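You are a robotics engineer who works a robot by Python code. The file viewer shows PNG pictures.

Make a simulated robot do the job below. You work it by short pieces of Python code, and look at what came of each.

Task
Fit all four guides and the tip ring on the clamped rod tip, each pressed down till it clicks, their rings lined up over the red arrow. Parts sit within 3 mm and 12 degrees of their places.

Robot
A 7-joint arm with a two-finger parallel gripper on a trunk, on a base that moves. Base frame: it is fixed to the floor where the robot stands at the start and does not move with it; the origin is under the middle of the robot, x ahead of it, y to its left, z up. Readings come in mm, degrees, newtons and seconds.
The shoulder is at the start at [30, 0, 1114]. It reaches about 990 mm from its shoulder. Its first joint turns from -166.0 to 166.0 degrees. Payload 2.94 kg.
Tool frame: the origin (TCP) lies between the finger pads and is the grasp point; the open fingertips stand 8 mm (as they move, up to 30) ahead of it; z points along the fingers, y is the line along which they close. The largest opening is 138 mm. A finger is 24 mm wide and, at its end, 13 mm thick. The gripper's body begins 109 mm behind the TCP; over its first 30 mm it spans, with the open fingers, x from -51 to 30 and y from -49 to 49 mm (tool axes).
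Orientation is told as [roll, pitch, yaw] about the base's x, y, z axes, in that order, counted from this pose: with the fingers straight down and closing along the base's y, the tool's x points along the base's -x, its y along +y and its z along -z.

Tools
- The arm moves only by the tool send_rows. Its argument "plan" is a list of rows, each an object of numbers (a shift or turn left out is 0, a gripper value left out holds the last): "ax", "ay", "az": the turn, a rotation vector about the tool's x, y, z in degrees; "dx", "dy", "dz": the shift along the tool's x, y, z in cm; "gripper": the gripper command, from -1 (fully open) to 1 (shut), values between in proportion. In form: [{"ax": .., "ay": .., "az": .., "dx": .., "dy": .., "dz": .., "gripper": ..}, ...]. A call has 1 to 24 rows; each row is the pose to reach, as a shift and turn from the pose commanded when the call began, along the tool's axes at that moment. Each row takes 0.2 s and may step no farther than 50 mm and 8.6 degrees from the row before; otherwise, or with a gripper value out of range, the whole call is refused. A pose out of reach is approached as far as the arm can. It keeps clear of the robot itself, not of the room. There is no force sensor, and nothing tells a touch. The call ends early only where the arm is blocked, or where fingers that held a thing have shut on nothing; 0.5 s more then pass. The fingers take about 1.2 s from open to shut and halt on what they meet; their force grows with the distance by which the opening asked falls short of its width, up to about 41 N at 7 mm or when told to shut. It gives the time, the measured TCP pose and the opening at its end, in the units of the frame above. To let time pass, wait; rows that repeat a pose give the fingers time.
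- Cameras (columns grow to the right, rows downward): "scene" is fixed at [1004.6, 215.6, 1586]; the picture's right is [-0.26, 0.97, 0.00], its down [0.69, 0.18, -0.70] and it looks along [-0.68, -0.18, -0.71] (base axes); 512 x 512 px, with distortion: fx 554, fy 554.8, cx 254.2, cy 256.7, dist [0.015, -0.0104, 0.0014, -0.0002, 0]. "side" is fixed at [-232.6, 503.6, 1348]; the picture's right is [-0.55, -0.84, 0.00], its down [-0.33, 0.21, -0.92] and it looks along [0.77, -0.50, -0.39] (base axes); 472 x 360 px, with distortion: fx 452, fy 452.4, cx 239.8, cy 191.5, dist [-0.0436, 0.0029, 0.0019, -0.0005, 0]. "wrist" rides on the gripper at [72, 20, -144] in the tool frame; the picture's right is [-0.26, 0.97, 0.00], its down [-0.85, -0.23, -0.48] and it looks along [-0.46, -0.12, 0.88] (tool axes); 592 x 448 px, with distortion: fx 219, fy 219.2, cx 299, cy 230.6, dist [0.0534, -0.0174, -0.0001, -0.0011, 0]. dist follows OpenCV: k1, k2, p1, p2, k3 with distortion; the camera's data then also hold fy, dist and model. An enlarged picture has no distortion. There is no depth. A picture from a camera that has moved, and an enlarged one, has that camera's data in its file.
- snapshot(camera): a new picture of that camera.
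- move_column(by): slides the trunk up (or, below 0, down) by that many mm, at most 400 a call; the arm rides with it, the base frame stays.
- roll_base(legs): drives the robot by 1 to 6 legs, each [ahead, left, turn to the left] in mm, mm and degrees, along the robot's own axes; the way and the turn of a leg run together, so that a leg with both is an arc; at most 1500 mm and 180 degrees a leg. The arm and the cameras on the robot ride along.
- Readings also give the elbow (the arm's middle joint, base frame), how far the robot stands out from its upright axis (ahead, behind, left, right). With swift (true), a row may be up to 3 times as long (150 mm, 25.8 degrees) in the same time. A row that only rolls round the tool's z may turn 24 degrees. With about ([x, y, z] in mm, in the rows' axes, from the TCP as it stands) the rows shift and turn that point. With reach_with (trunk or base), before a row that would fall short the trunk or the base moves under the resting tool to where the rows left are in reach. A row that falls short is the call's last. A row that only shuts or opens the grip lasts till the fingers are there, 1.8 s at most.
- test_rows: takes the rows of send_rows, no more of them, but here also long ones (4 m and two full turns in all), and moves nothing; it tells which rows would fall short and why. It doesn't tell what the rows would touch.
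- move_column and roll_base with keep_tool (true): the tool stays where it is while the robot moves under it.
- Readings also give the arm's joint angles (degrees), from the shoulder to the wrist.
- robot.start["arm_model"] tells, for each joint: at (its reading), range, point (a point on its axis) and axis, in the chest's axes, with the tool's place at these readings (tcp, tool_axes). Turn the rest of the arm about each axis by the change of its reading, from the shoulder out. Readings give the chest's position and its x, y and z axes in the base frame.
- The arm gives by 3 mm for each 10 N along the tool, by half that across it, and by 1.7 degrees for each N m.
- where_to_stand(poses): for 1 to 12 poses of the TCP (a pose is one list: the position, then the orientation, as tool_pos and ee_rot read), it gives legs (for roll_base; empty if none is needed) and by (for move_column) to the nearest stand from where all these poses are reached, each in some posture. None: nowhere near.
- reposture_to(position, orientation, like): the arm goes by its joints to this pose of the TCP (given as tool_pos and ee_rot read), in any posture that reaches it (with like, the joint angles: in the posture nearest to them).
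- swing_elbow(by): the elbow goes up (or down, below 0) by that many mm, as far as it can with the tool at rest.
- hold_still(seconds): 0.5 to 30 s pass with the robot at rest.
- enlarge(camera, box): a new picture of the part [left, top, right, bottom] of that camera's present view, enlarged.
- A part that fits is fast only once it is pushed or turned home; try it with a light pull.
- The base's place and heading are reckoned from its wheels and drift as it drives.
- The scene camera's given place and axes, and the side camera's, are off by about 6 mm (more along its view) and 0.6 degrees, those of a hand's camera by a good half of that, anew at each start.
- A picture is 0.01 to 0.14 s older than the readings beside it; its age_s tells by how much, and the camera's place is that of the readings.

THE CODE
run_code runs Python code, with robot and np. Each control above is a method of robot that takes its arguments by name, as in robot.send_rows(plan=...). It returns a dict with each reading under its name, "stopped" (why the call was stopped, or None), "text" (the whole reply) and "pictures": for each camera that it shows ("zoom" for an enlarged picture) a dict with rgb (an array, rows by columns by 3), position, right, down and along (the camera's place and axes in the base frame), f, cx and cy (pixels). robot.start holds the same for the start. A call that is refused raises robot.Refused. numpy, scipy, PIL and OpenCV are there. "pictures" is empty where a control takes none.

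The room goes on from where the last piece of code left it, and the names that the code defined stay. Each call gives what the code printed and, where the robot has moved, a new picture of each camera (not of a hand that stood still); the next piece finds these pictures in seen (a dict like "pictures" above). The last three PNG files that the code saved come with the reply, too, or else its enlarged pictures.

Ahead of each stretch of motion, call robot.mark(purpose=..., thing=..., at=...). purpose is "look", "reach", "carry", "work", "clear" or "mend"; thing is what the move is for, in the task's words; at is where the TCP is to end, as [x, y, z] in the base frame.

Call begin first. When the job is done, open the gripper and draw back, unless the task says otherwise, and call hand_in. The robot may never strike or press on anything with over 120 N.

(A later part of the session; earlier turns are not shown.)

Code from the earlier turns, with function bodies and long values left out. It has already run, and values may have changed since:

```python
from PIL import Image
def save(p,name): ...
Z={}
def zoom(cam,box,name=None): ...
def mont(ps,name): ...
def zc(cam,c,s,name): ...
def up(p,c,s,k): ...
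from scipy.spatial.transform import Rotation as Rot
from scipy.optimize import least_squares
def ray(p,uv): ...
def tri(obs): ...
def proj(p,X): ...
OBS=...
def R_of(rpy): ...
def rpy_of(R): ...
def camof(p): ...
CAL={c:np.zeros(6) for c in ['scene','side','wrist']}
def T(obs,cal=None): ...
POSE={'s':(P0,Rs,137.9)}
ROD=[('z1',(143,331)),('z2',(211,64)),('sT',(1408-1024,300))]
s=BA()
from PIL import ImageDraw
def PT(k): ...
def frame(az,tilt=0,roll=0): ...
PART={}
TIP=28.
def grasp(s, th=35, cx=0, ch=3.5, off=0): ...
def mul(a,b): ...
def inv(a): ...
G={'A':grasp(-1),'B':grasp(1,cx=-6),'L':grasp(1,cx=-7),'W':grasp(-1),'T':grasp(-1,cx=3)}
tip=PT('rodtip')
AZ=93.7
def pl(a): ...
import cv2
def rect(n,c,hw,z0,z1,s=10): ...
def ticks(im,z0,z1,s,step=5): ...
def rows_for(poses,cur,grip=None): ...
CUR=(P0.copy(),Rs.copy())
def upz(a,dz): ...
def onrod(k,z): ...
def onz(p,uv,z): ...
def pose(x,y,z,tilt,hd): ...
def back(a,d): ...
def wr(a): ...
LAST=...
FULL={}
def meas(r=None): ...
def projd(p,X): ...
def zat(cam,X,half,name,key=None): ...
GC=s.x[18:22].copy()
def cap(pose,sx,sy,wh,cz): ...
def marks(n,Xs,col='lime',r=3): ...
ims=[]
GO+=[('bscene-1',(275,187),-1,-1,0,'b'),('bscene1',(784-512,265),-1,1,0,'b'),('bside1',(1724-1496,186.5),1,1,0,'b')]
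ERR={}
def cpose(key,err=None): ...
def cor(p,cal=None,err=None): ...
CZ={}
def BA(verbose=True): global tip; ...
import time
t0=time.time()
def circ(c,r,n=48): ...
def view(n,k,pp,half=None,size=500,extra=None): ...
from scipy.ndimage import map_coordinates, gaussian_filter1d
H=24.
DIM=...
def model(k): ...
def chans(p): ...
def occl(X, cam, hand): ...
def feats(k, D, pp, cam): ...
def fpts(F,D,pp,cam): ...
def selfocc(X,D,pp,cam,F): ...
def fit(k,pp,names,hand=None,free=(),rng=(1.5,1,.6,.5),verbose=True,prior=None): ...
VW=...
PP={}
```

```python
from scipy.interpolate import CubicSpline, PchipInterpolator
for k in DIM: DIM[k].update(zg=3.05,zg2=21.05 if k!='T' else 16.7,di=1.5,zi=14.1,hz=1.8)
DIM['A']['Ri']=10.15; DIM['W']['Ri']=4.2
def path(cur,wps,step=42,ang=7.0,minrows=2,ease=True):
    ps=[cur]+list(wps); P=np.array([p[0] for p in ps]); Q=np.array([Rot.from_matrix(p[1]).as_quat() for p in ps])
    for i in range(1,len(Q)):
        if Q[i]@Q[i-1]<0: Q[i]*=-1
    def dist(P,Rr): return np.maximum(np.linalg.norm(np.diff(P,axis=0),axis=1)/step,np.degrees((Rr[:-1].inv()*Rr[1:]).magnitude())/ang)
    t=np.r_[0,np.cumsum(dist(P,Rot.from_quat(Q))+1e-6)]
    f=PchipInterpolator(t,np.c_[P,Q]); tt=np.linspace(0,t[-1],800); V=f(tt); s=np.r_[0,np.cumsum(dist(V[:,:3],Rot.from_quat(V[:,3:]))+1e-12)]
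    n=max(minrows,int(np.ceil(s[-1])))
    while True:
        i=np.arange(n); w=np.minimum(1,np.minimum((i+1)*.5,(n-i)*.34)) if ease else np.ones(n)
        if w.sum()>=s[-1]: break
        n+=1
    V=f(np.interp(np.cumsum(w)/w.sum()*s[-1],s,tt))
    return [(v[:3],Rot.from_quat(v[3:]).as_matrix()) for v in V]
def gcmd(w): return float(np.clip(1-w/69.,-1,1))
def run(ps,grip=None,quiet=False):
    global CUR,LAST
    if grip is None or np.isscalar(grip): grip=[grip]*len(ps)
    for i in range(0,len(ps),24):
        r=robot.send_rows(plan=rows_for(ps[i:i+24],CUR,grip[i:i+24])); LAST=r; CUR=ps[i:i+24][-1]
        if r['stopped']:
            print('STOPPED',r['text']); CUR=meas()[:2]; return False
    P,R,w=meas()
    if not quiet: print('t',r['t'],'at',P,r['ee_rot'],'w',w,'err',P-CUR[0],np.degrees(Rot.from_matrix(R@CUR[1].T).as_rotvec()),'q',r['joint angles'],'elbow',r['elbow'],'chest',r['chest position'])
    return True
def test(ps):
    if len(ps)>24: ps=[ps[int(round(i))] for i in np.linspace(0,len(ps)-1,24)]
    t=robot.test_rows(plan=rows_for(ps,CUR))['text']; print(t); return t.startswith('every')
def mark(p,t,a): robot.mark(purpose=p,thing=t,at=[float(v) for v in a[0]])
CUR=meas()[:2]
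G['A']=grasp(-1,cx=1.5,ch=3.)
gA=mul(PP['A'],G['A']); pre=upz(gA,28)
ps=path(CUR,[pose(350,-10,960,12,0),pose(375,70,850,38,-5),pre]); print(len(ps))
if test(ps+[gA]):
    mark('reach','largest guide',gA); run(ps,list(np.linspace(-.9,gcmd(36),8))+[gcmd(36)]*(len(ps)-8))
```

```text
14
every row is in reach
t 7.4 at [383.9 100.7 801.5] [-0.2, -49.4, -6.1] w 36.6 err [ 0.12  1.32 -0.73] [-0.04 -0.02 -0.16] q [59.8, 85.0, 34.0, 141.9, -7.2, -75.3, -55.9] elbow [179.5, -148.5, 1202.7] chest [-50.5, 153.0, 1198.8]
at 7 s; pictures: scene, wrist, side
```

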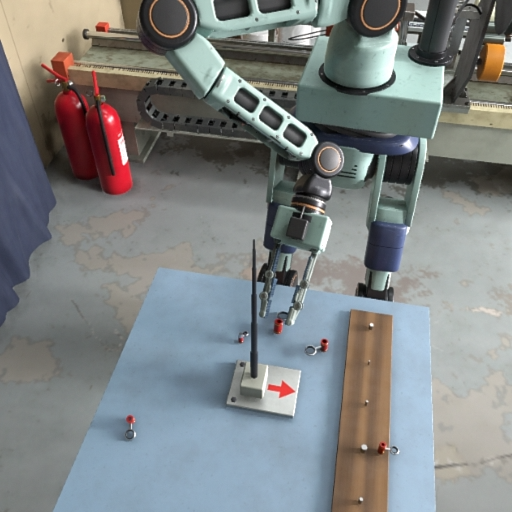

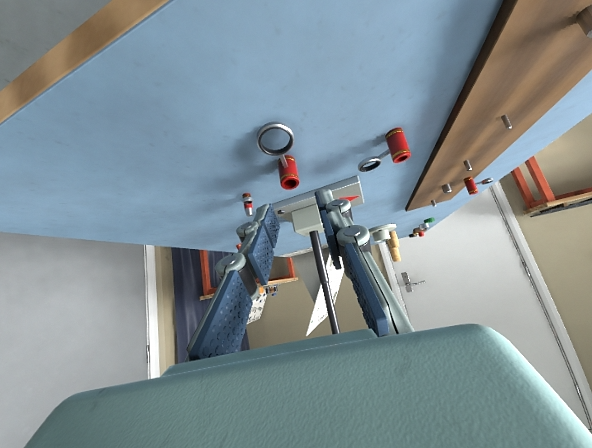

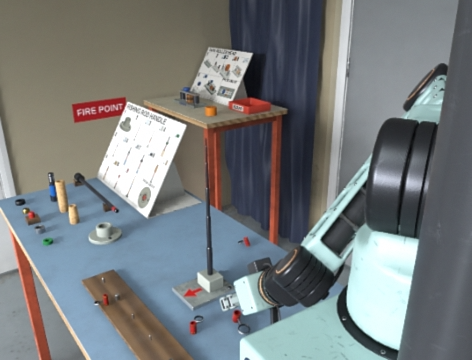

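```python
POSE['c']=meas(); hc=POSE['c']
def padpts(h,tipz=None):
    P,R,w=h; tipz=tipz or TIP
    return np.array([P+R@[sx*11,sy*w/2,tipz] for sx in (-1,1) for sy in (-1,1)])
ims=[]
for cam,sx in [('scene',-1),('side',1),('wrist',1)]:
    n='c'+cam; zat(cam,hc[0]+[0,0,-10],50,n,'c'); Xs=[cap(hc,sx,sy,wh,-8) for sy in(-1,1) for wh in (0,1)]
    ims.append(marks(n,Xs+list(padpts(hc))+[PT(k) for k in OBS])); print(n,proj(cor(n),np.array(Xs)))
mont(ims,'a.png')
zat('wrist',PP['A'][0]+[-15,0,8],25,'cwA','c');zat('wrist',PP['B'][0]+[8,-10,12],28,'cwB','c');zat('wrist',PP['T'][0]+[0,0,12],25,'cwT','c');zat('wrist',PP['W'][0]+[0,0,12],45,'cwW','c')
mont([view('cw'+k,k,PP[k]) for k in 'ABTW'],'b.png')
mont([marks('cw'+k,[PT(k+'top'),PT(k+'ring')]) for k in 'ABW'],'c.png')
for k in 'ABW': print(k,proj(cor('cw'+k),np.array([PT(k+'top'),PT(k+'ring')])))
```

```text
cscene [[ 95.45 136.95]
 [146.89 -64.53]
 [409.82 230.13]
 [472.77  28.45]]
cside [[360.1  161.99]
 [418.36 143.94]
 [157.62 227.13]
 [201.79 213.64]]
cwrist [[134.69 262.77]
 [ 77.19 379.06]
 [444.78 184.02]
 [497.82 279.84]]
A [[356.12 384.44]
 [253.56  87.81]]
B [[423.41 255.41]
 [198.78 306.81]]
W [[316.57 280.23]
 [415.66 202.92]]
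at 7 s; pictures: a.png, b.png, c.png
```

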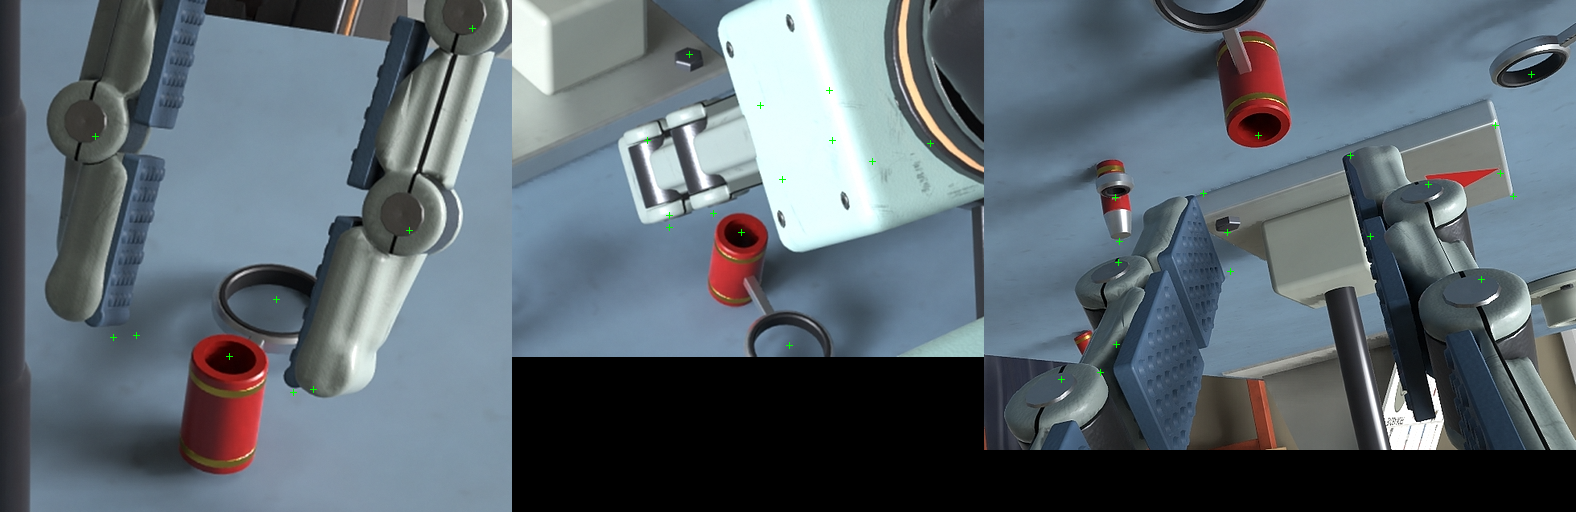

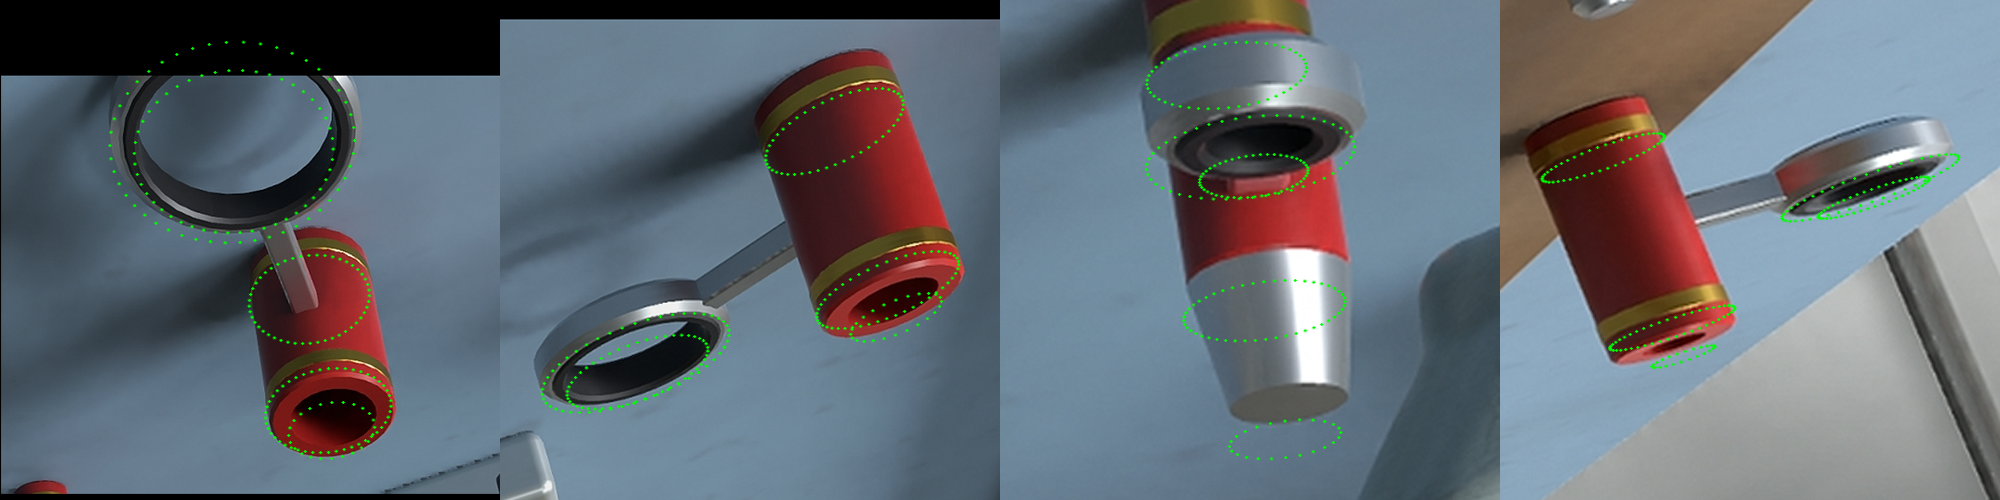

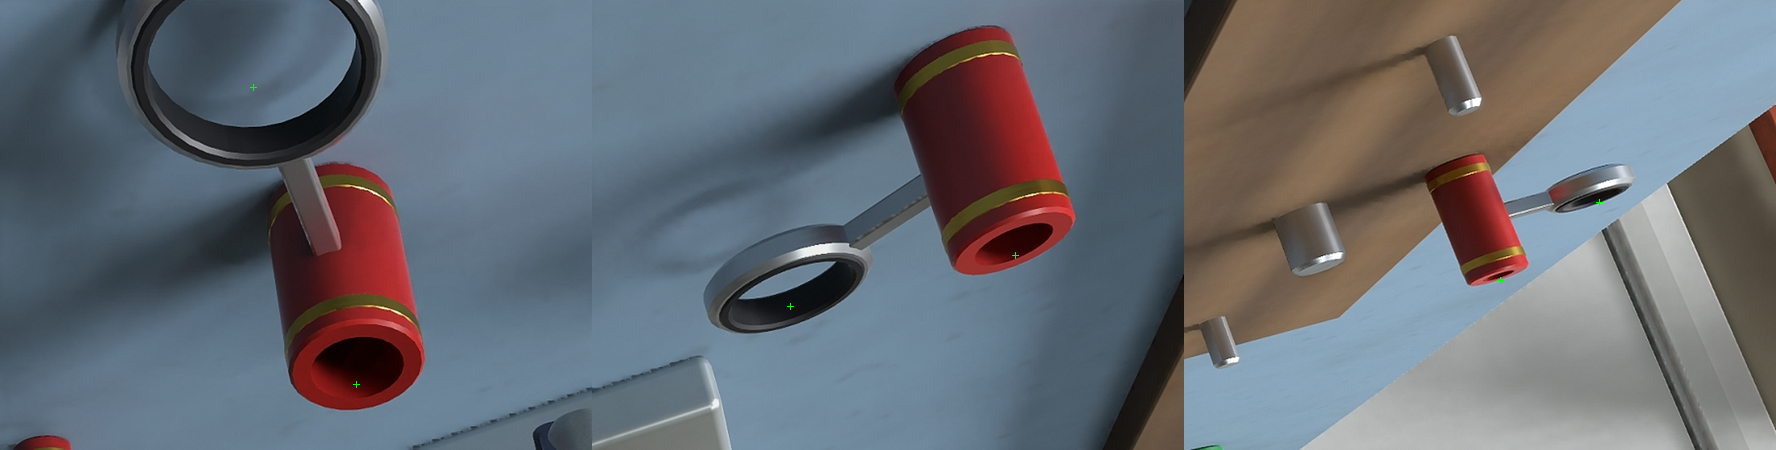

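```python
for k,n,uv in [('Atop','cwA',(359,366)),('Btop','cwB',(1017-592,243)),('Bring','cwB',(792.5-592,293)),('Wtop','cwW',(1498.5-1184,273.5)),('Wring','cwW',(1597-1184,196)),('peg4','cwW',(1319-1184,267.5)),('peg3','cwW',(1465.5-1184,109)),('peg5','cwW',(1228-1184,364.5)),('Ttop','cwrist',(1121.5-984,235)),('bolt','cwrist',(1229-984,227.5)),('arrowtip','cwrist',(1500-984,169))]: OBS[k].append((n,uv))
GO+=[('cscene',(87.5,121),-1,-1,0,'c'),('cscene',(402,215),-1,1,0,'c'),('cscene',(464,13),-1,1,1,'c'),('cwrist',(1110.5-984,272),1,-1,0,'c'),('cwrist',(1050-984,392),1,-1,1,'c'),('cwrist',(1420.5-984,192.5),1,1,0,'c'),('cwrist',(1471-984,291),1,1,1,'c')]
BA()
```

```text
Atop [391.29 100.12 765.2 ] [0.34 0.31 0.46 0.17 0.23]
Aring [361.15 103.62 747.27] [0.12 0.37 0.32 0.11]
Btop [413.12 189.03 764.03] [0.09 0.12 0.1  0.13 0.16]
Bring [430.55 167.14 754.11] [0.07 0.05 0.33 0.12 0.15]
Ttop [435.58  39.25 763.91] [0.1  0.04 0.05 0.21 0.18]
Tring [424.86  45.33 754.45] [0.22 0.28 0.35 0.03]
Ltop [639.94 -86.93 764.24] [0.1  0.38 0.36 0.13]
Lring [656.99 -82.02 746.42] [0.04 0.04]
Wtop [584.52 307.29 771.39] [0.41 0.14 0.39 0.14]
Wring [582.93 326.78 761.88] [0.37 0.39 0.49 0.18]
rodtip [ 522.1    87.55 1095.06] [0.33 0.39 0.68 0.2 ]
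arrowtip [517.5  158.84 750.82] [0.69 0.59 0.67 0.31]
plate1 [473.56 158.37 748.63] [0.36 0.34 0.23]
plate2 [561.02 164.35 749.23] [0.07 0.07]
bolt [488.82  57.15 752.73] [0.27 0.12 0.23 0.1  0.27]
peg2 [430.7  271.45 758.79] [0.25 0.51 0.33]
peg3 [510.41 276.31 759.25] [0.2  0.31 0.27 0.36]
peg4 [589.76 280.97 759.57] [0.17 0.01 0.13 0.17]
peg5 [669.36 286.05 759.16] [0.2  0.34 0.54 0.18]
peg1 [351.53 266.51 759.95] [0.13 0.13]
sG1 [-0.01  0.03]; sG2 [-0.02  0.07]; sG2 [-0.15 -0.  ]; dG1 [0.23 0.44]; dG1 [0.05 0.06]; dG2 [ 0.19 -0.09]; dG2 [0.07 0.13]; wG1 [0.01 0.33]; wG1 [-0.23  0.25]; wG2 [-1.62  0.54]; wG2 [-1.63  0.35]; bscene-1 [-0.18 -0.11]; bscene1 [ 0.01 -0.16]; bside1 [-0.08 -0.05]; cscene [0.   0.09]; cscene [ 0.28 -0.2 ]; cscene [ 0.42 -0.22]; cwrist [ 0.32 -0.35]; cwrist [ 0.24 -0.32]; cwrist [ 0.87 -0.34]; cwrist [ 0.95 -0.2 ]; rod z1 -0.04
rod z2 0.15
rod sT 0.2
{'scene': array([-1.82,  4.57,  1.76, -0.61,  0.15,  0.11]), 'side': array([ 1.82, -0.76,  2.15, -0.21,  0.09,  0.11]), 'wrist': array([ 2.59,  1.45,  2.48,  0.07, -0.11,  0.21])} [13.05 13.63 14.78 40.12] {37: np.float64(-8.581406765188925), 138: np.float64(-27.556062904483095)} {'s': array([ 0.04, -2.25,  0.51, -0.01,  0.06, -0.07]), 'b': array([ 0.09,  0.81, -0.57,  0.03, -0.09, -0.05]), 'c': array([-0.15, -0.57,  0.43, -0.01,  0.12,  0.14])} 131.60169061828398
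A [397.37  99.42 742.  ] [173.39  14.77  33.92]
B [413.12 189.03 740.03] [-51.47   0.65  28.1 ]
L [631.05 -89.49 742.1 ] [16.05 22.69 23.24]
W [584.52 307.29 747.39] [94.68 -0.27 19.5 ]
T [435.58  39.25 739.91] [150.43  -0.65  12.22]
tip [ 522.1    87.55 1095.06]
at 7 s; pictures: none, as the robot has not moved
```

```python
FG={}
def BA(verbose=True,sp=1.5,sr=.25):
    global tip
    keys=list(POSE); fk=sorted({g[5] for g in GO}); nw=2*len(fk)
    def unpack(x):
        return {'scene':x[:6],'side':x[6:12],'wrist':x[12:18]},x[18:22],dict(zip(fk,x[22:22+nw].reshape(-1,2))),dict(zip(keys,x[22+nw:].reshape(-1,6)))
    def res(x,show=False):
        cal,g,fg,er=unpack(x); r=[]; C={}
        def cc(n):
            if n not in C: C[n]=cor(n,cal,er)
            return C[n]
        def err(n,uv,X):
            p=cc(n); z=(X-p['position'])@p['along']; return (proj(p,X)-uv)*z/p['f']
        PT={}
        for k,o in OBS.items():
            X,_=tri([(cc(n),uv) for n,uv in o]);PT[k]=X
            for n,uv in o: r+=list(err(n,uv,X)/0.2)
            if show: print(k,X,_)
        for n,uv,sx,sy,wh,pk in GO:
            P,R,w=cpose(pk,er)
            X=P+R@np.array([sx*g[0],sy*(w/2+fg[pk][1]+g[1+wh]),fg[pk][0]-wh*g[3]])
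            e=err(n,uv,X); r+=list(e/0.2)
            if show: print(n,e,end='; ')
        for n,uv in ROD:
            o,d=ray(cc(n),uv); nn=np.cross(d,[0,0,1]); nn/=np.linalg.norm(nn); e=(PT['rodtip']-o)@nn; r.append(e/0.2)
            if show: print('rod',n,round(e,2))
        zs=np.array([PT['peg%d'%i][2] for i in range(1,6)]); r+=list((zs-zs.mean())/0.4)
        for c,s in [('scene',1),('side',1),('wrist',.55)]:
            r+=list(cal[c]/(np.array([4,4,6,.35,.35,.35])*s))
        for k in keys: r+=list(er[k]/(np.array([4,4,sp,sr,sr,.4]) if k=='s' else np.array([sp]*3+[sr]*3)))
        r+=list((er['s']-er['b'])[2:5]/[.7,.1,.1]); r+=list((fg['s']-fg['b'])/.1)
        r+=[fg[k][1]/1. for k in fk]
        return np.array(r)
    x0=np.r_[CAL['scene'],CAL['side'],CAL['wrist'],GC,np.concatenate([FG.get(k,[-29 if POSE[k][2]>130 else -9,0]) for k in fk]),np.concatenate([ERR.get(k,np.zeros(6)) for k in keys])]
    s=least_squares(res,x0,loss='soft_l1',f_scale=2,max_nfev=25)
    cal,g,fg,er=unpack(s.x); CAL.update(cal); ERR.update(er); FG.update(fg); GC[:]=g; res(s.x,verbose); print(cal,g,fg,er,s.cost)
    tip=T(OBS['rodtip'])[0]; print('tip',tip)
def refit(ks):
    for k in ks:
        F=PP[k][1]; PP[k]=fit(k,(PT(k+'top')-H*F[:,2],F),VW[k],rng=(1,.6,.5))
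for k in 'ABTW': VW[k].append('cw'+k)
BA(); refit('ABLWT')
hc=cpose('c'); print('A in tool',mul(inv(hc[:2]),PP['A'])[0])
P,R,w=hc
zat('scene',P+R@[0,-20,22],18,'cf1'); zat('wrist',P+R@[0,0,15],28,'cf2','c')
Xs=[P+R@[sx*x,sy*w/2,z] for sx in(-1,1) for sy in (-1,1) for x in (10,) for z in (0,10,20,25,30)]
mont([marks('cf1',Xs),marks('cf2',Xs)],'a.png')
```

```text
Atop [390.93 100.44 765.73] [0.34 0.33 0.45 0.16 0.21]
Aring [360.78 103.93 747.79] [0.15 0.36 0.31 0.11]
Btop [412.75 189.34 764.56] [0.08 0.13 0.09 0.14 0.2 ]
Bring [430.18 167.45 754.64] [0.08 0.05 0.32 0.12 0.14]
Ttop [435.23  39.57 764.41] [0.12 0.03 0.04 0.22 0.23]
Tring [424.5   45.64 754.94] [0.23 0.27 0.35 0.03]
Ltop [639.62 -86.63 764.71] [0.12 0.38 0.38 0.13]
Lring [656.66 -81.7  746.9 ] [0.06 0.06]
Wtop [584.14 307.63 771.9 ] [0.43 0.16 0.39 0.15]
Wring [582.54 327.11 762.4 ] [0.36 0.4  0.49 0.19]
rodtip [ 521.8    87.89 1095.58] [0.28 0.46 0.71 0.18]
arrowtip [517.14 159.17 751.33] [0.69 0.59 0.68 0.31]
plate1 [473.19 158.69 749.14] [0.35 0.33 0.23]
plate2 [560.65 164.69 749.75] [0.08 0.08]
bolt [488.47  57.47 753.22] [0.3  0.12 0.24 0.13 0.32]
peg2 [430.31 271.77 759.32] [0.24 0.49 0.33]
peg3 [510.04 276.63 759.78] [0.2  0.31 0.28 0.38]
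peg4 [589.38 281.31 760.08] [0.18 0.01 0.13 0.16]
peg5 [668.98 286.4  759.66] [0.21 0.37 0.54 0.19]
peg1 [351.14 266.8  760.5 ] [0.14 0.14]
sG1 [-0.15  0.1 ]; sG2 [0.1  0.01]; sG2 [-0.02 -0.  ]; dG1 [0.19 0.37]; dG1 [-0.04  0.02]; dG2 [ 0.2  -0.11]; dG2 [0.08 0.16]; wG1 [-0.08  0.31]; wG1 [-0.29  0.18]; wG2 [-1.6   0.43]; wG2 [-1.64  0.23]; bscene-1 [-0.18 -0.  ]; bscene1 [ 0.11 -0.17]; bside1 [-0.11 -0.05]; cscene [0.16 0.18]; cscene [ 0.03 -0.29]; cscene [ 0.16 -0.27]; cwrist [ 0.43 -0.32]; cwrist [ 0.3  -0.26]; cwrist [ 0.58 -0.25]; cwrist [ 0.69 -0.1 ]; rod z1 -0.05
rod z2 0.1
rod sT 0.19
{'scene': array([-1.15,  4.2 ,  1.5 , -0.6 ,  0.14,  0.1 ]), 'side': array([ 1.72, -1.  ,  1.53, -0.21,  0.09,  0.11]), 'wrist': array([ 2.8 ,  1.74,  1.95,  0.03, -0.15,  0.23])} [12.96 13.63 14.83 40.09] {'b': array([-27.99,   0.07]), 'c': array([-9.36, -0.23]), 's': array([-28.05,   0.16])} {'s': array([-0.31, -2.07,  0.51,  0.02,  0.1 , -0.02]), 'b': array([-0.34,  1.11, -0.57,  0.05, -0.04, -0.01]), 'c': array([ 0.05, -0.41,  0.4 , -0.01,  0.17,  0.21])} 142.3758549135307
tip [ 521.8    87.89 1095.58]
A [396.76  99.68 742.36] [173.49  14.17   0.16] {} [('sA', 133, 0.04), ('dA', 114, 0.12), ('w0', 78, 0.16), ('bw1', 85, 0.12), ('cwA', 96, 0.28)] sd [0.03 0.04 0.02 0.11 0.07 0.05]
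B [412.89 189.51 740.6 ] [-51.33   0.16   0.23] {} [('sB', 129, 0.08), ('dB', 128, 0.12), ('w0', 102, 0.11), ('bw1', 106, 0.08), ('cwB', 84, 0.2)] sd [0.02 0.03 0.03 0.11 0.08 0.06]
L [632.04 -90.98 742.48] [17.87 21.32 -4.66] {} [('sL', 104, 0.06), ('dL', 113, 0.11), ('w0L', 117, 0.11), ('bw2', 110, 0.22)] sd [0.03 0.04 0.02 0.12 0.06 0.07]
W [584.17 307.9  748.37] [93.94  0.07  0.12] {} [('sW', 113, 0.06), ('dW', 105, 0.08), ('cwW', 95, 0.25)] sd [0.03 0.06 0.02 0.15 0.08 0.12]
T [435.36  39.56 740.86] [151.28   1.13   0.15] {} [('sT', 96, 0.05), ('dT', 64, 0.16), ('w0', 56, 0.07), ('bw1', 58, 0.06), ('cwT', 55, 0.08)] sd [0.05 0.05 0.04 0.2  0.2  0.17]
A in tool [36.73  0.9  48.57]
at 7 s; pictures: a.png
```

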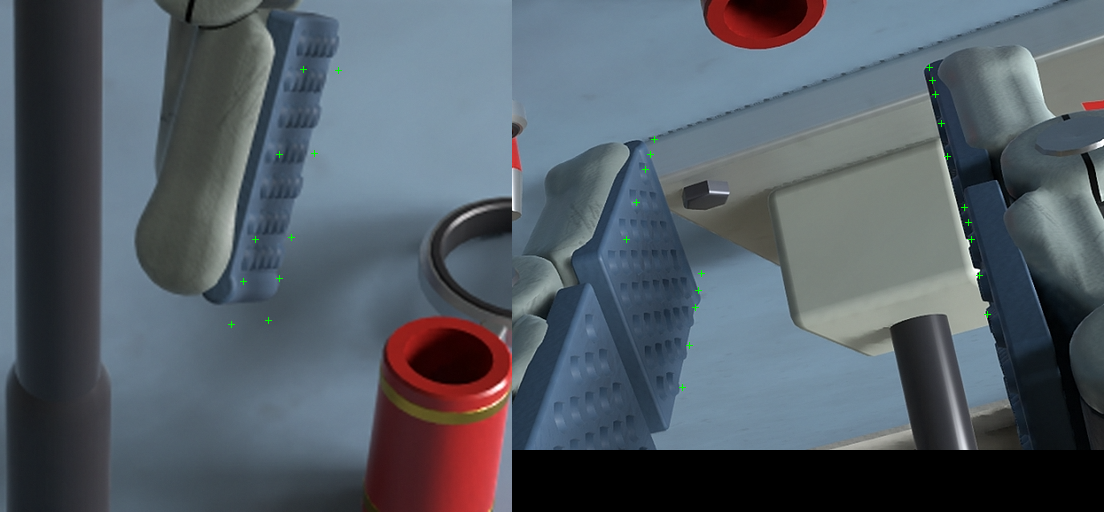

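```python
FG={}
def BA(verbose=True,sp=1.2,sr=.2):
    global tip
    keys=list(POSE); fk=sorted({g[5] for g in GO}); nw=3*len(fk)
    def unpack(x):
        return {'scene':x[:6],'side':x[6:12],'wrist':x[12:18]},x[18:22],dict(zip(fk,x[22:22+nw].reshape(-1,3))),dict(zip(keys,x[22+nw:].reshape(-1,6)))
    def res(x,show=False):
        cal,g,fg,er=unpack(x); r=[]; C={}
        def cc(n):
            if n not in C: C[n]=cor(n,cal,er)
            return C[n]
        def err(n,uv,X):
            p=cc(n); z=(X-p['position'])@p['along']; return (proj(p,X)-uv)*z/p['f']
        PT={}
        for k,o in OBS.items():
            X,_=tri([(cc(n),uv) for n,uv in o]);PT[k]=X
            for n,uv in o: r+=list(err(n,uv,X)/0.2)
            if show: print(k,X,_)
        for n,uv,sx,sy,wh,pk in GO:
            P,R,w=cpose(pk,er)
            X=P+R@np.array([sx*g[0],sy*(w/2+fg[pk][1]+g[1+wh])+fg[pk][2],fg[pk][0]-wh*g[3]])
            e=err(n,uv,X); r+=list(e/0.2)
            if show: print(n,e,end='; ')
        for n,uv in ROD:
            o,d=ray(cc(n),uv); nn=np.cross(d,[0,0,1]); nn/=np.linalg.norm(nn); e=(PT['rodtip']-o)@nn; r.append(e/0.2)
            if show: print('rod',n,round(e,2))
        zs=np.array([PT['peg%d'%i][2] for i in range(1,6)]); r+=list((zs-zs.mean())/0.4)
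        for c,s in [('scene',1),('side',1),('wrist',.55)]:
            r+=list(cal[c]/(np.array([4,4,6,.35,.35,.35])*s))
        for k in keys: r+=list(er[k]/(np.array([4,4,sp,sr,sr,.4]) if k=='s' else np.array([sp]*3+[sr]*3)))
        r+=list((er['s']-er['b'])[2:5]/[.7,.1,.1]); r+=list((fg['s']-fg['b'])/.1)
        r+=[fg[k][1]/1. for k in fk]+[fg[k][2]/1.5 for k in fk]
        return np.array(r)
    x0=np.r_[CAL['scene'],CAL['side'],CAL['wrist'],GC,np.concatenate([FG.get(k,[-29 if POSE[k][2]>130 else -9,0,0]) for k in fk]),np.concatenate([ERR.get(k,np.zeros(6)) for k in keys])]
    s=least_squares(res,x0,loss='soft_l1',f_scale=2,max_nfev=25)
    cal,g,fg,er=unpack(s.x); CAL.update(cal); ERR.update(er); FG.update(fg); GC[:]=g; res(s.x,verbose); print(cal,g,fg,er,s.cost)
    tip=T(OBS['rodtip'])[0]; print('tip',tip)
BA(); refit('ABLWT')
hc=cpose('c'); print('A in tool',mul(inv(hc[:2]),PP['A'])[0])
```

```text
Atop [390.84  99.89 765.58] [0.39 0.27 0.42 0.17 0.19]
Aring [360.66 103.29 747.67] [0.14 0.31 0.27 0.1 ]
Btop [412.55 188.89 764.39] [0.   0.04 0.13 0.11 0.05]
Bring [430.02 166.99 754.49] [0.14 0.03 0.31 0.13 0.17]
Ttop [435.22  38.99 764.35] [0.14 0.04 0.05 0.23 0.32]
Tring [424.46  45.03 754.86] [0.21 0.25 0.3  0.05]
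Ltop [639.76 -87.07 764.7 ] [0.09 0.47 0.35 0.24]
Lring [656.78 -82.22 746.81] [0.07 0.07]
Wtop [583.95 307.37 771.78] [0.38 0.14 0.33 0.19]
Wring [582.33 326.85 762.26] [0.38 0.39 0.57 0.25]
rodtip [ 521.84   87.43 1095.62] [0.09 0.3  0.57 0.28]
arrowtip [517.04 158.76 751.25] [0.65 0.56 0.71 0.23]
plate1 [473.07 158.21 749.03] [0.33 0.31 0.23]
plate2 [560.55 164.28 749.62] [0.06 0.06]
bolt [488.45  56.96 753.19] [0.29 0.12 0.29 0.1  0.38]
peg2 [430.08 271.35 759.2 ] [0.21 0.46 0.34]
peg3 [509.82 276.3  759.62] [0.15 0.28 0.33 0.32]
peg4 [589.21 281.02 759.98] [0.13 0.03 0.08 0.16]
peg5 [668.85 286.16 759.6 ] [0.2  0.25 0.44 0.16]
peg1 [350.84 266.28 760.34] [0.19 0.19]
sG1 [-0.03  0.05]; sG2 [0.11 0.08]; sG2 [-0.06  0.01]; dG1 [0.07 0.37]; dG1 [-0.07  0.01]; dG2 [ 0.22 -0.1 ]; dG2 [0.11 0.15]; wG1 [0.48 0.24]; wG1 [0.16 0.29]; wG2 [-0.16  0.32]; wG2 [-0.04  0.2 ]; bscene-1 [-0.11 -0.07]; bscene1 [ 0.16 -0.18]; bside1 [-0.14 -0.11]; cscene [-0.02  0.  ]; cscene [-0.2  -0.28]; cscene [-0.01 -0.26]; cwrist [-0.04 -0.42]; cwrist [-0.07 -0.41]; cwrist [ 0.08 -0.26]; cwrist [ 0.17 -0.15]; rod z1 -0.06
rod z2 0.07
rod sT 0.12
{'scene': array([-0.7 ,  3.93,  1.21, -0.6 ,  0.08,  0.09]), 'side': array([ 2.19, -1.37,  1.12, -0.22,  0.08,  0.06]), 'wrist': array([ 1.83,  1.9 ,  1.83,  0.08, -0.04,  0.17])} [13.25 13.63 14.76 40.11] {'b': array([-28.62,   0.06,   0.44]), 'c': array([-9.26, -0.21, -1.15]), 's': array([-28.72,   0.15,   0.47])} {'s': array([-0.04, -2.67,  0.4 , -0.01,  0.06, -0.06]), 'b': array([-0.11,  0.48, -0.66,  0.03, -0.08, -0.01]), 'c': array([-0.06, -0.02,  0.41, -0.09,  0.05,  0.07])} 103.17130739067157
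tip [ 521.84   87.43 1095.62]
A [396.63  99.06 742.27] [173.66  14.13   0.25] {} [('sA', 135, 0.05), ('dA', 114, 0.13), ('w0', 79, 0.13), ('bw1', 85, 0.12), ('cwA', 109, 0.09)] sd [0.02 0.03 0.02 0.1  0.06 0.05]
B [412.7  188.96 740.44] [-51.24   0.1    0.17] {} [('sB', 129, 0.08), ('dB', 129, 0.14), ('w0', 102, 0.11), ('bw1', 106, 0.1), ('cwB', 117, 0.25)] sd [0.02 0.04 0.03 0.12 0.07 0.07]
L [632.07 -91.28 742.39] [17.57 21.3  -4.4 ] {} [('sL', 104, 0.07), ('dL', 115, 0.05), ('w0L', 114, 0.2), ('bw2', 118, 0.15)] sd [0.02 0.04 0.02 0.13 0.06 0.07]
W [583.96 307.56 748.2 ] [94.03  0.13  0.12] {} [('sW', 113, 0.07), ('dW', 105, 0.12), ('cwW', 102, 0.25)] sd [0.03 0.06 0.02 0.15 0.09 0.12]
T [435.37  38.95 740.84] [151.67   1.36   0.36] {} [('sT', 95, 0.08), ('dT', 64, 0.16), ('w0', 56, 0.07), ('bw1', 58, 0.07), ('cwT', 53, 0.07)] sd [0.05 0.05 0.04 0.21 0.19 0.15]
A in tool [36.86 -0.   48.63]
at 7 s; pictures: none, as the robot has not moved
```

```python
def bias():
    # measured minus commanded
    P,R,w=meas(); return P-CUR[0],R@CUR[1].T
def cmd_for(target,b): return target[0]-b[0],b[1].T@target[1]
gA=mul(PP['A'],G['A']); b=(hc[0]-CUR[0],hc[1]@CUR[1].T)
tg=cmd_for((gA[0]+gA[1][:,1]*.7,gA[1]),b)
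ps=path(CUR,[tg],step=20); n=len(ps)
mark('reach','largest guide',tg)
run(ps+[tg],list(np.linspace(gcmd(33),gcmd(24),n))+[1.])
NK=[0]
def look(k,pp,half=32,cams=('scene','side','wrist'),c=None):
    NK[0]+=1; names=[]
    c=pp[0]+pp[1]@[DIM[k]['L']*.5,0,10] if c is None else c
    for cam in cams:
        n='%s%d'%(cam,NK[0]); zat(cam,c,half,n); names.append(n)
    return names
ns=look('A',PP['A']); print(ns)
pp=fit('A',PP['A'],[ns[0],ns[2]],hand=meas())
mont([view(n,'A',pp,half=220) for n in ns],'a.png')
```

```text
t 9.1 at [384.4 100.9 772.8] [-0.5, -49.0, -5.8] w 15.3 err [ 0.26  0.91 -0.45] [-0.2   0.17  0.13] q [58.3, 88.5, 31.4, 137.9, -9.4, -75.1, -54.9] elbow [186.7, -146.5, 1179.3] chest [-50.5, 153.0, 1198.8]
['scene1', 'side1', 'wrist1']
A [395.26  97.9  741.4 ] [171.12  13.86  -0.82] {} [('scene1', 55, 0.11), ('wrist1', 86, 0.09)] sd [0.05 0.07 0.03 0.21 0.09 0.1 ]
at 9 s; pictures: scene, wrist, side, a.png
```

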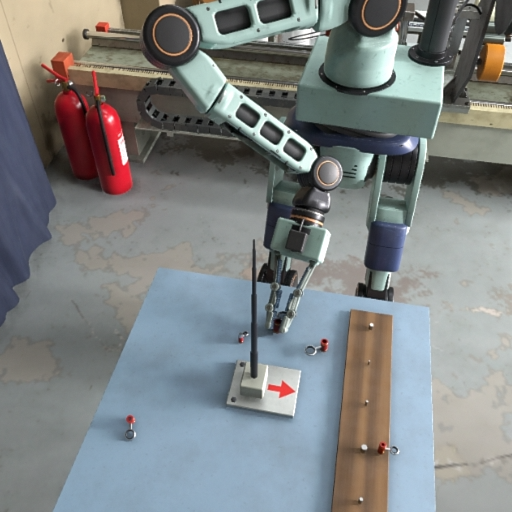

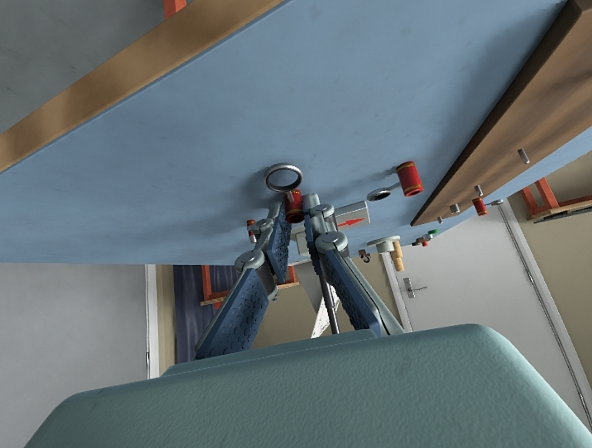

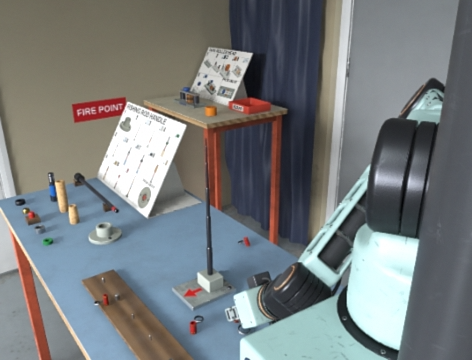

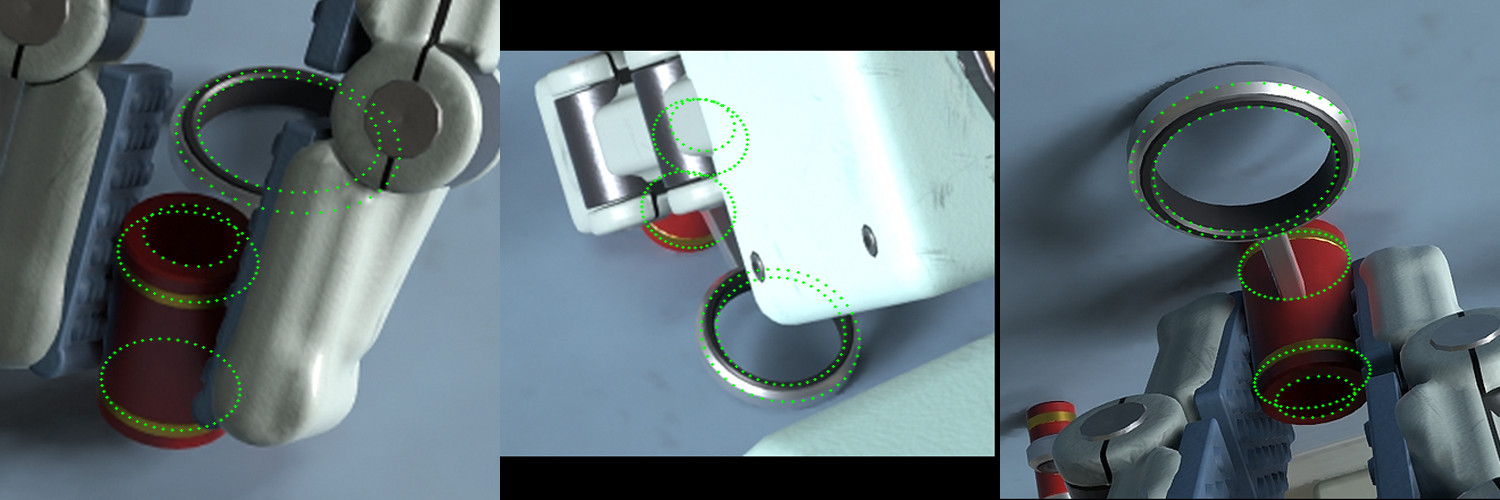

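```python
def boxpts(x,y,z,s=6):
    g=np.meshgrid(*[np.linspace(a,b,int(abs(b-a)/s)+2) for a,b in (x,y,z)]); return np.stack([v.ravel() for v in g],1)
def handpts(w):
    return np.concatenate([boxpts((-13,13),(w/2,w/2+15),(0,28),4),boxpts((-13,13),(-w/2-15,-w/2),(0,28),4),boxpts((-14,14),(w/2,w/2+25),(-50,0)),boxpts((-14,14),(-w/2-25,-w/2),(-50,0)),boxpts((-14,14),(-49,49),(-109,-50)),boxpts((-51,30),(-49,49),(-200,-109),10),boxpts((30,95),(-10,50),(-175,-130),10),boxpts((-55,55),(-55,55),(-330,-200),12)])
def clear(ps,w,k=None,inh=None,start=None):
    X=handpts(w)
    if k: X=np.concatenate([X,inh[0]+np.concatenate([model(k),circ([0,0,0],DIM[k]['ro'])])@inh[1].T])
    out=[];zs=[]; prev=start or CUR
    for p in ps:
        m=1e9
        for f in (.33,.66,1):
            Y=(1-f)*(prev[0]+X@prev[1].T)+f*(p[0]+X@p[1].T); d=np.hypot(np.hypot(*(Y[:,:2]-tip[:2]).T),np.maximum(0,Y[:,2]-tip[2])); m=min(m,d.min())
        out.append(m); zs.append(Y[:,2].min()-740.5); prev=p
    print('rod clearance',np.array(out).round(0)); print('table',np.array(zs).round(0)); return np.array(out)
pw=fit('A',pp,[ns[2]],hand=meas()); INH=mul(inv(meas()[:2]),pw); print(INH[0], mul(inv(meas()[:2]),pp)[0], inv(G['A'])[0])
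INH=mul(inv(meas()[:2]),pp)
def rodpose(z,inh=None,az=None): return mul((np.r_[tip[:2],z],frame(AZ if az is None else az)),inv(inh or INH))
tg=rodpose(tip[2]+8)
ps=path(CUR,[upz(CUR,30),pose(420,140,900,35,-45),pose(465,135,1120,35,-78),(tg[0]+[-10,8,20],tg[1]),tg]); c=clear(ps,15,'A',INH)
if test(ps) and c.min()>7:
    mark('carry','largest guide',tg); run(ps)
    pp=mul(meas()[:2],INH); ns=look('A',pp,36); print(ns)
    pw=fit('A',pp,ns[2:],hand=meas()); pf=fit('A',pp,ns[:2],hand=meas())
    ax=np.array([np.r_[tip[:2],z] for z in np.arange(tip[2]-20,tip[2]+.1,2)])
    mont([view(n,'A',q,half=220,extra=ax,size=600) for n,q in zip(ns,[pf,pf,pw])],'a.png')
```

```text
A [397.79  97.36 740.76] [171.58  14.88  -0.87] {} [('wrist1', 89, 0.07)] sd [0.29 0.07 0.16 0.24 0.16 0.1 ]
[15.21 -1.9  31.36] [16.41 -1.63 29.  ] [14.95  0.   29.6 ]
rod clearance [109. 107. 103. 100.  96.  92.  88.  81.  74.  68.  62.  56.  47.  36.  32.  21.  11.]
table [ 19.  56.  71.  80.  89.  98. 111. 134. 170. 209. 248. 287. 326. 359. 379. 376. 363.]
every row is in reach
t 12.9 at [ 522.8   91.  1136.1] [-0.6, -35.2, -83.2] w 15.3 err [-0.58  0.12 -0.67] [-0.09 -0.01  0.05] q [32.1, 50.5, 70.1, 88.0, 104.1, -98.5, -51.7] elbow [240.7, 28.3, 1420.4] chest [-49.2, 152.4, 1199.9]
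['scene2', 'side2', 'wrist2']
A [ 524.29   85.59 1101.86] [93.93  0.68  0.27] {} [('wrist2', 99, 0.08)] sd [0.38 0.09 0.18 0.19 0.26 0.09]
A [ 522.33   86.66 1102.6 ] [93.27  1.33 -0.16] {} [('scene2', 13, 0.07), ('side2', 61, 0.06)] sd [0.06 0.14 0.08 0.15 0.13 0.25]
at 13 s; pictures: scene, wrist, side, a.png
```

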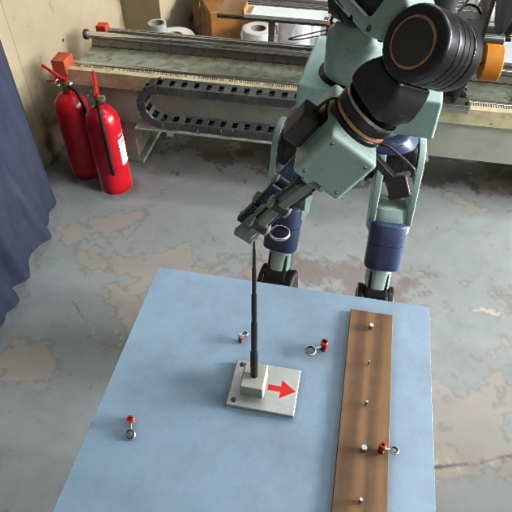

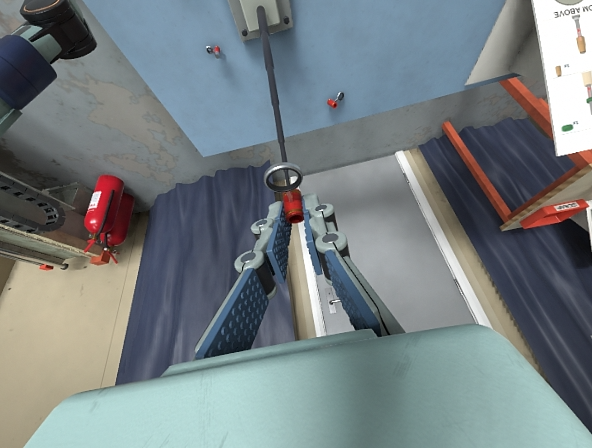

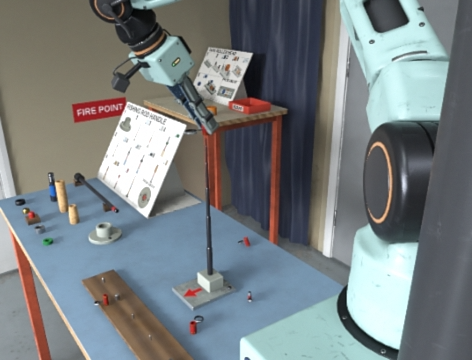

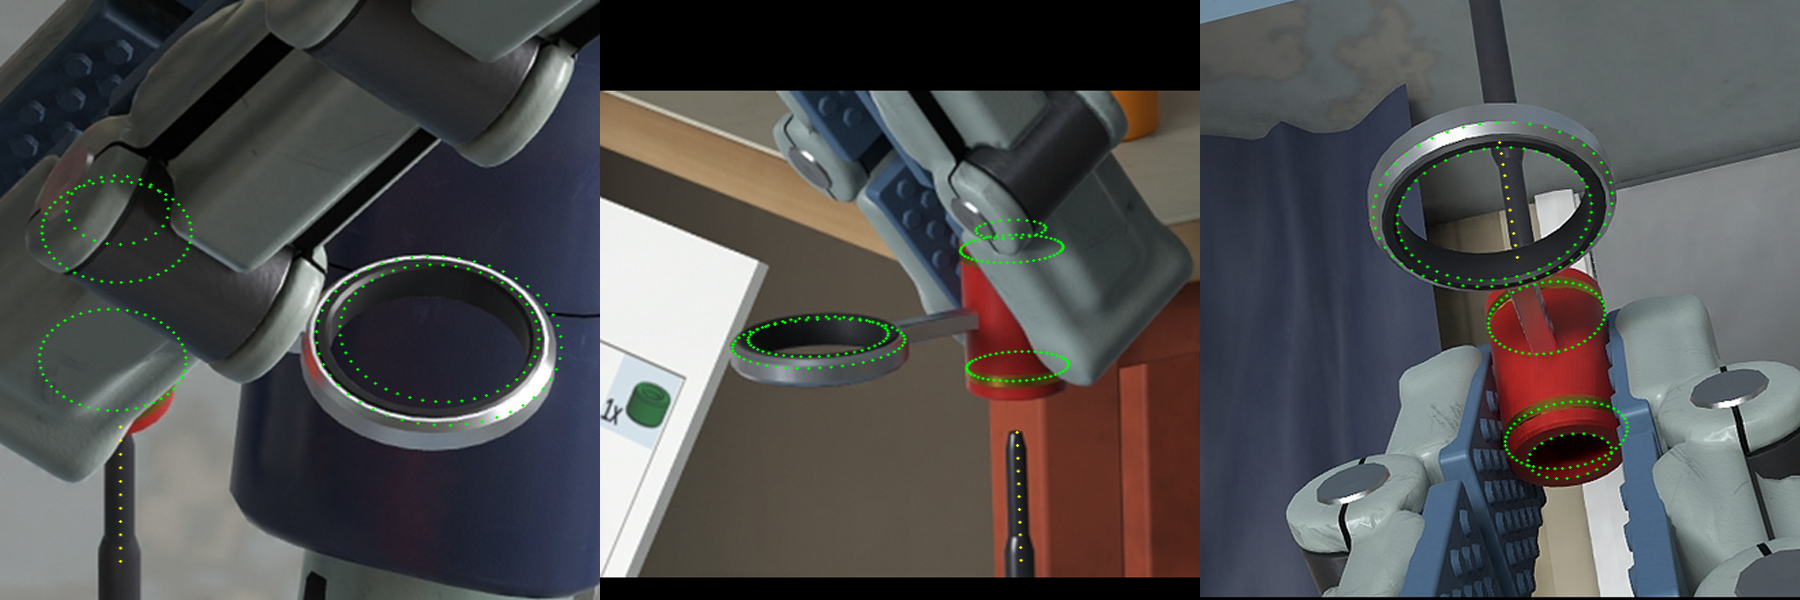

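```python
def fit3(k,pp,names,hand=None,rng=(2,1.5,1.2,1,.7,.5),dw0=None,verbose=True,wp=.15):
    D=DIM[k]; dw=np.zeros(3) if dw0 is None else np.array(dw0,float)
    def cm(n,dw):
        p=cor(n)
        if camof(Z[n])=='wrist': p['position']=p['position']+dw
        return p
    for R_ in rng:
        M=[]
        for n in names:
            p=cm(n,dw); ch=chans(Z[n]); cam=p['position']; F=feats(k,D,pp,cam); X,N,Tn=fpts(F,D,pp,cam)
            sc=p['f']/((pp[0]-cam)@p['along']); uv=proj(p,X); t=proj(p,X+.01*Tn)-uv; t/=np.linalg.norm(t,axis=1)[:,None]; nn=np.stack([-t[:,1],t[:,0]],1)
            nn*=np.sign(((proj(p,X+.01*N)-uv)*nn).sum(1))[:,None]
            hh=None
            if hand is not None: hh=(hand[0]+dw+hand[1][:,1]*-1.5,hand[1],hand[2])
            bad=occl(X,cam,hh)|selfocc(X,D,pp,cam,F); ss=np.arange(-R_-1.5,R_+1.5,.04); keep=[];tg=[]
            for i,(kind,a) in enumerate(F):
                if bad[i]: continue
                c,sg={'sil':('red',-1),'g1':('gold',0),'g2':('gold',0),'cap':('red',-1),'bore':('R',1),'ins':('lum',1),'near':('lum',-1),'far':('lum',-1)}[kind]
                q=uv[i]+ss[:,None]*sc*nn[i]; v=map_coordinates(ch[c],[q[:,1],q[:,0]],order=1,mode='nearest')
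                if kind=='ins': v=np.minimum(v,1.8)
                g=sg*gaussian_filter1d(v,5,order=1)/.04*.6 if sg else -gaussian_filter1d(v,10,order=2)/.0016*.35
                g[abs(ss)>R_]=-9; j=g.argmax()
                if g[j]>.13 and abs(ss[j])<R_-.05: keep.append(i); tg.append(q[j])
            if keep: M.append((n,[F[i] for i in keep],np.array(tg),nn[keep],sc))
        def un(x): return (pp[0]+x[:3],Rot.from_rotvec(np.radians(x[3:6])).as_matrix()@pp[1]),dw+x[6:]
        def res(x,sep=False):
            q,d2=un(x); r=[]
            for n,F,tg,nn,sc in M:
                p=cm(n,d2); r.append(((proj(p,fpts(F,D,q,p['position'])[0])-tg)*nn).sum(1)/sc)
            return r if sep else np.concatenate(r+[d2*wp,x[:3]*.01,x[3:6]*(1.5 if R_>1.3 else .02)])
        s=least_squares(res,np.zeros(9),loss='cauchy',f_scale=max(.12,R_/2.5 if R_>1 else R_/4),max_nfev=20,x_scale='jac'); rr=res(s.x,True); pp,dw=un(s.x)
    if verbose:
        sd=np.sqrt(np.diag(np.linalg.pinv(s.jac.T@s.jac)))*.1
        print(k,pp[0],'rel tip',pp[0]-tip,'az',round(np.degrees(np.arctan2(pp[1][1,0],pp[1][0,0])),2),'lean xy deg',np.degrees(pp[1][:2,2]),'dw',dw,[(m[0],len(r),round(float(np.median(abs(r))),2)) for m,r in zip(M,rr)],'sd',sd[:6])
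    return pp,dw
RS=[(1080,1096,1.5),(1045,1077,2.25),(990,1042,3.),(925,987,3.85),(850,922,4.8),(785,847,6.)]
def rodedge(n):
    p=cor(n); v=np.r_[tip[:2]-p['position'][:2],0]; u=np.cross(v/np.linalg.norm(v),[0,0,1.]); dz=tip[2]-1096.24
    return np.array([np.r_[tip[:2],z+dz]+s*r*u for a,b,r in RS for z in np.arange(a,b-.5,1.5) for s in (-1,1)]+[tip])
def show(k,pp,dw,ns,name='a.png',half=220,size=600):
    mont([view(n,k,(pp[0]-d,pp[1]),half=half,extra=rodedge(n)-d,size=size) for n in ns for d in [dw*(camof(Z[n])=='wrist')]],name)
dw0=np.array([-2,.3,.7]); pp,dw=fit3('A',(pw[0]+dw0,pw[1]),ns,hand=meas(),dw0=dw0); show('A',pp,dw,ns)
POSE['d']=meas()
zat('wrist',np.array([480,60,760.]),75,'dw1','d'); zat('wrist',PT('Ltop'),35,'dw2','d'); zat('wrist',tip-[0,0,90],50,'dw3','d')
mont([marks(n,[PT(k) for k in OBS]+(list(rodedge(n)[::5]) if n=='dw3' else [])) for n in ['dw1','dw2','dw3']],'b.png')
for k in ['Ttop','Tring','bolt','Ltop','Lring']: print(k,proj(cor('dw1'),PT(k)),proj(cor('dw2'),PT(k)))
```

```text
A [ 523.57   85.99 1102.01] rel tip [ 1.73 -1.44  6.39] az 94.01 lean xy deg [0.16 0.69] dw [-0.77  0.33  0.09] [('scene2', 44, 0.03), ('side2', 70, 0.21), ('wrist2', 95, 0.07)] sd [0.06 0.04 0.07 0.12 0.11 0.08]
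Ttop [189.09 277.46] [-1430.8   -467.12]
Tring [149.97 248.07] [-1543.77  -551.97]
bolt [327.58 161.81] [-1030.93  -801.04]
Ltop [788.17 516.5 ] [299.02 223.11]
Lring [818.91 471.7 ] [387.76  93.76]
at 13 s; pictures: a.png, b.png
```

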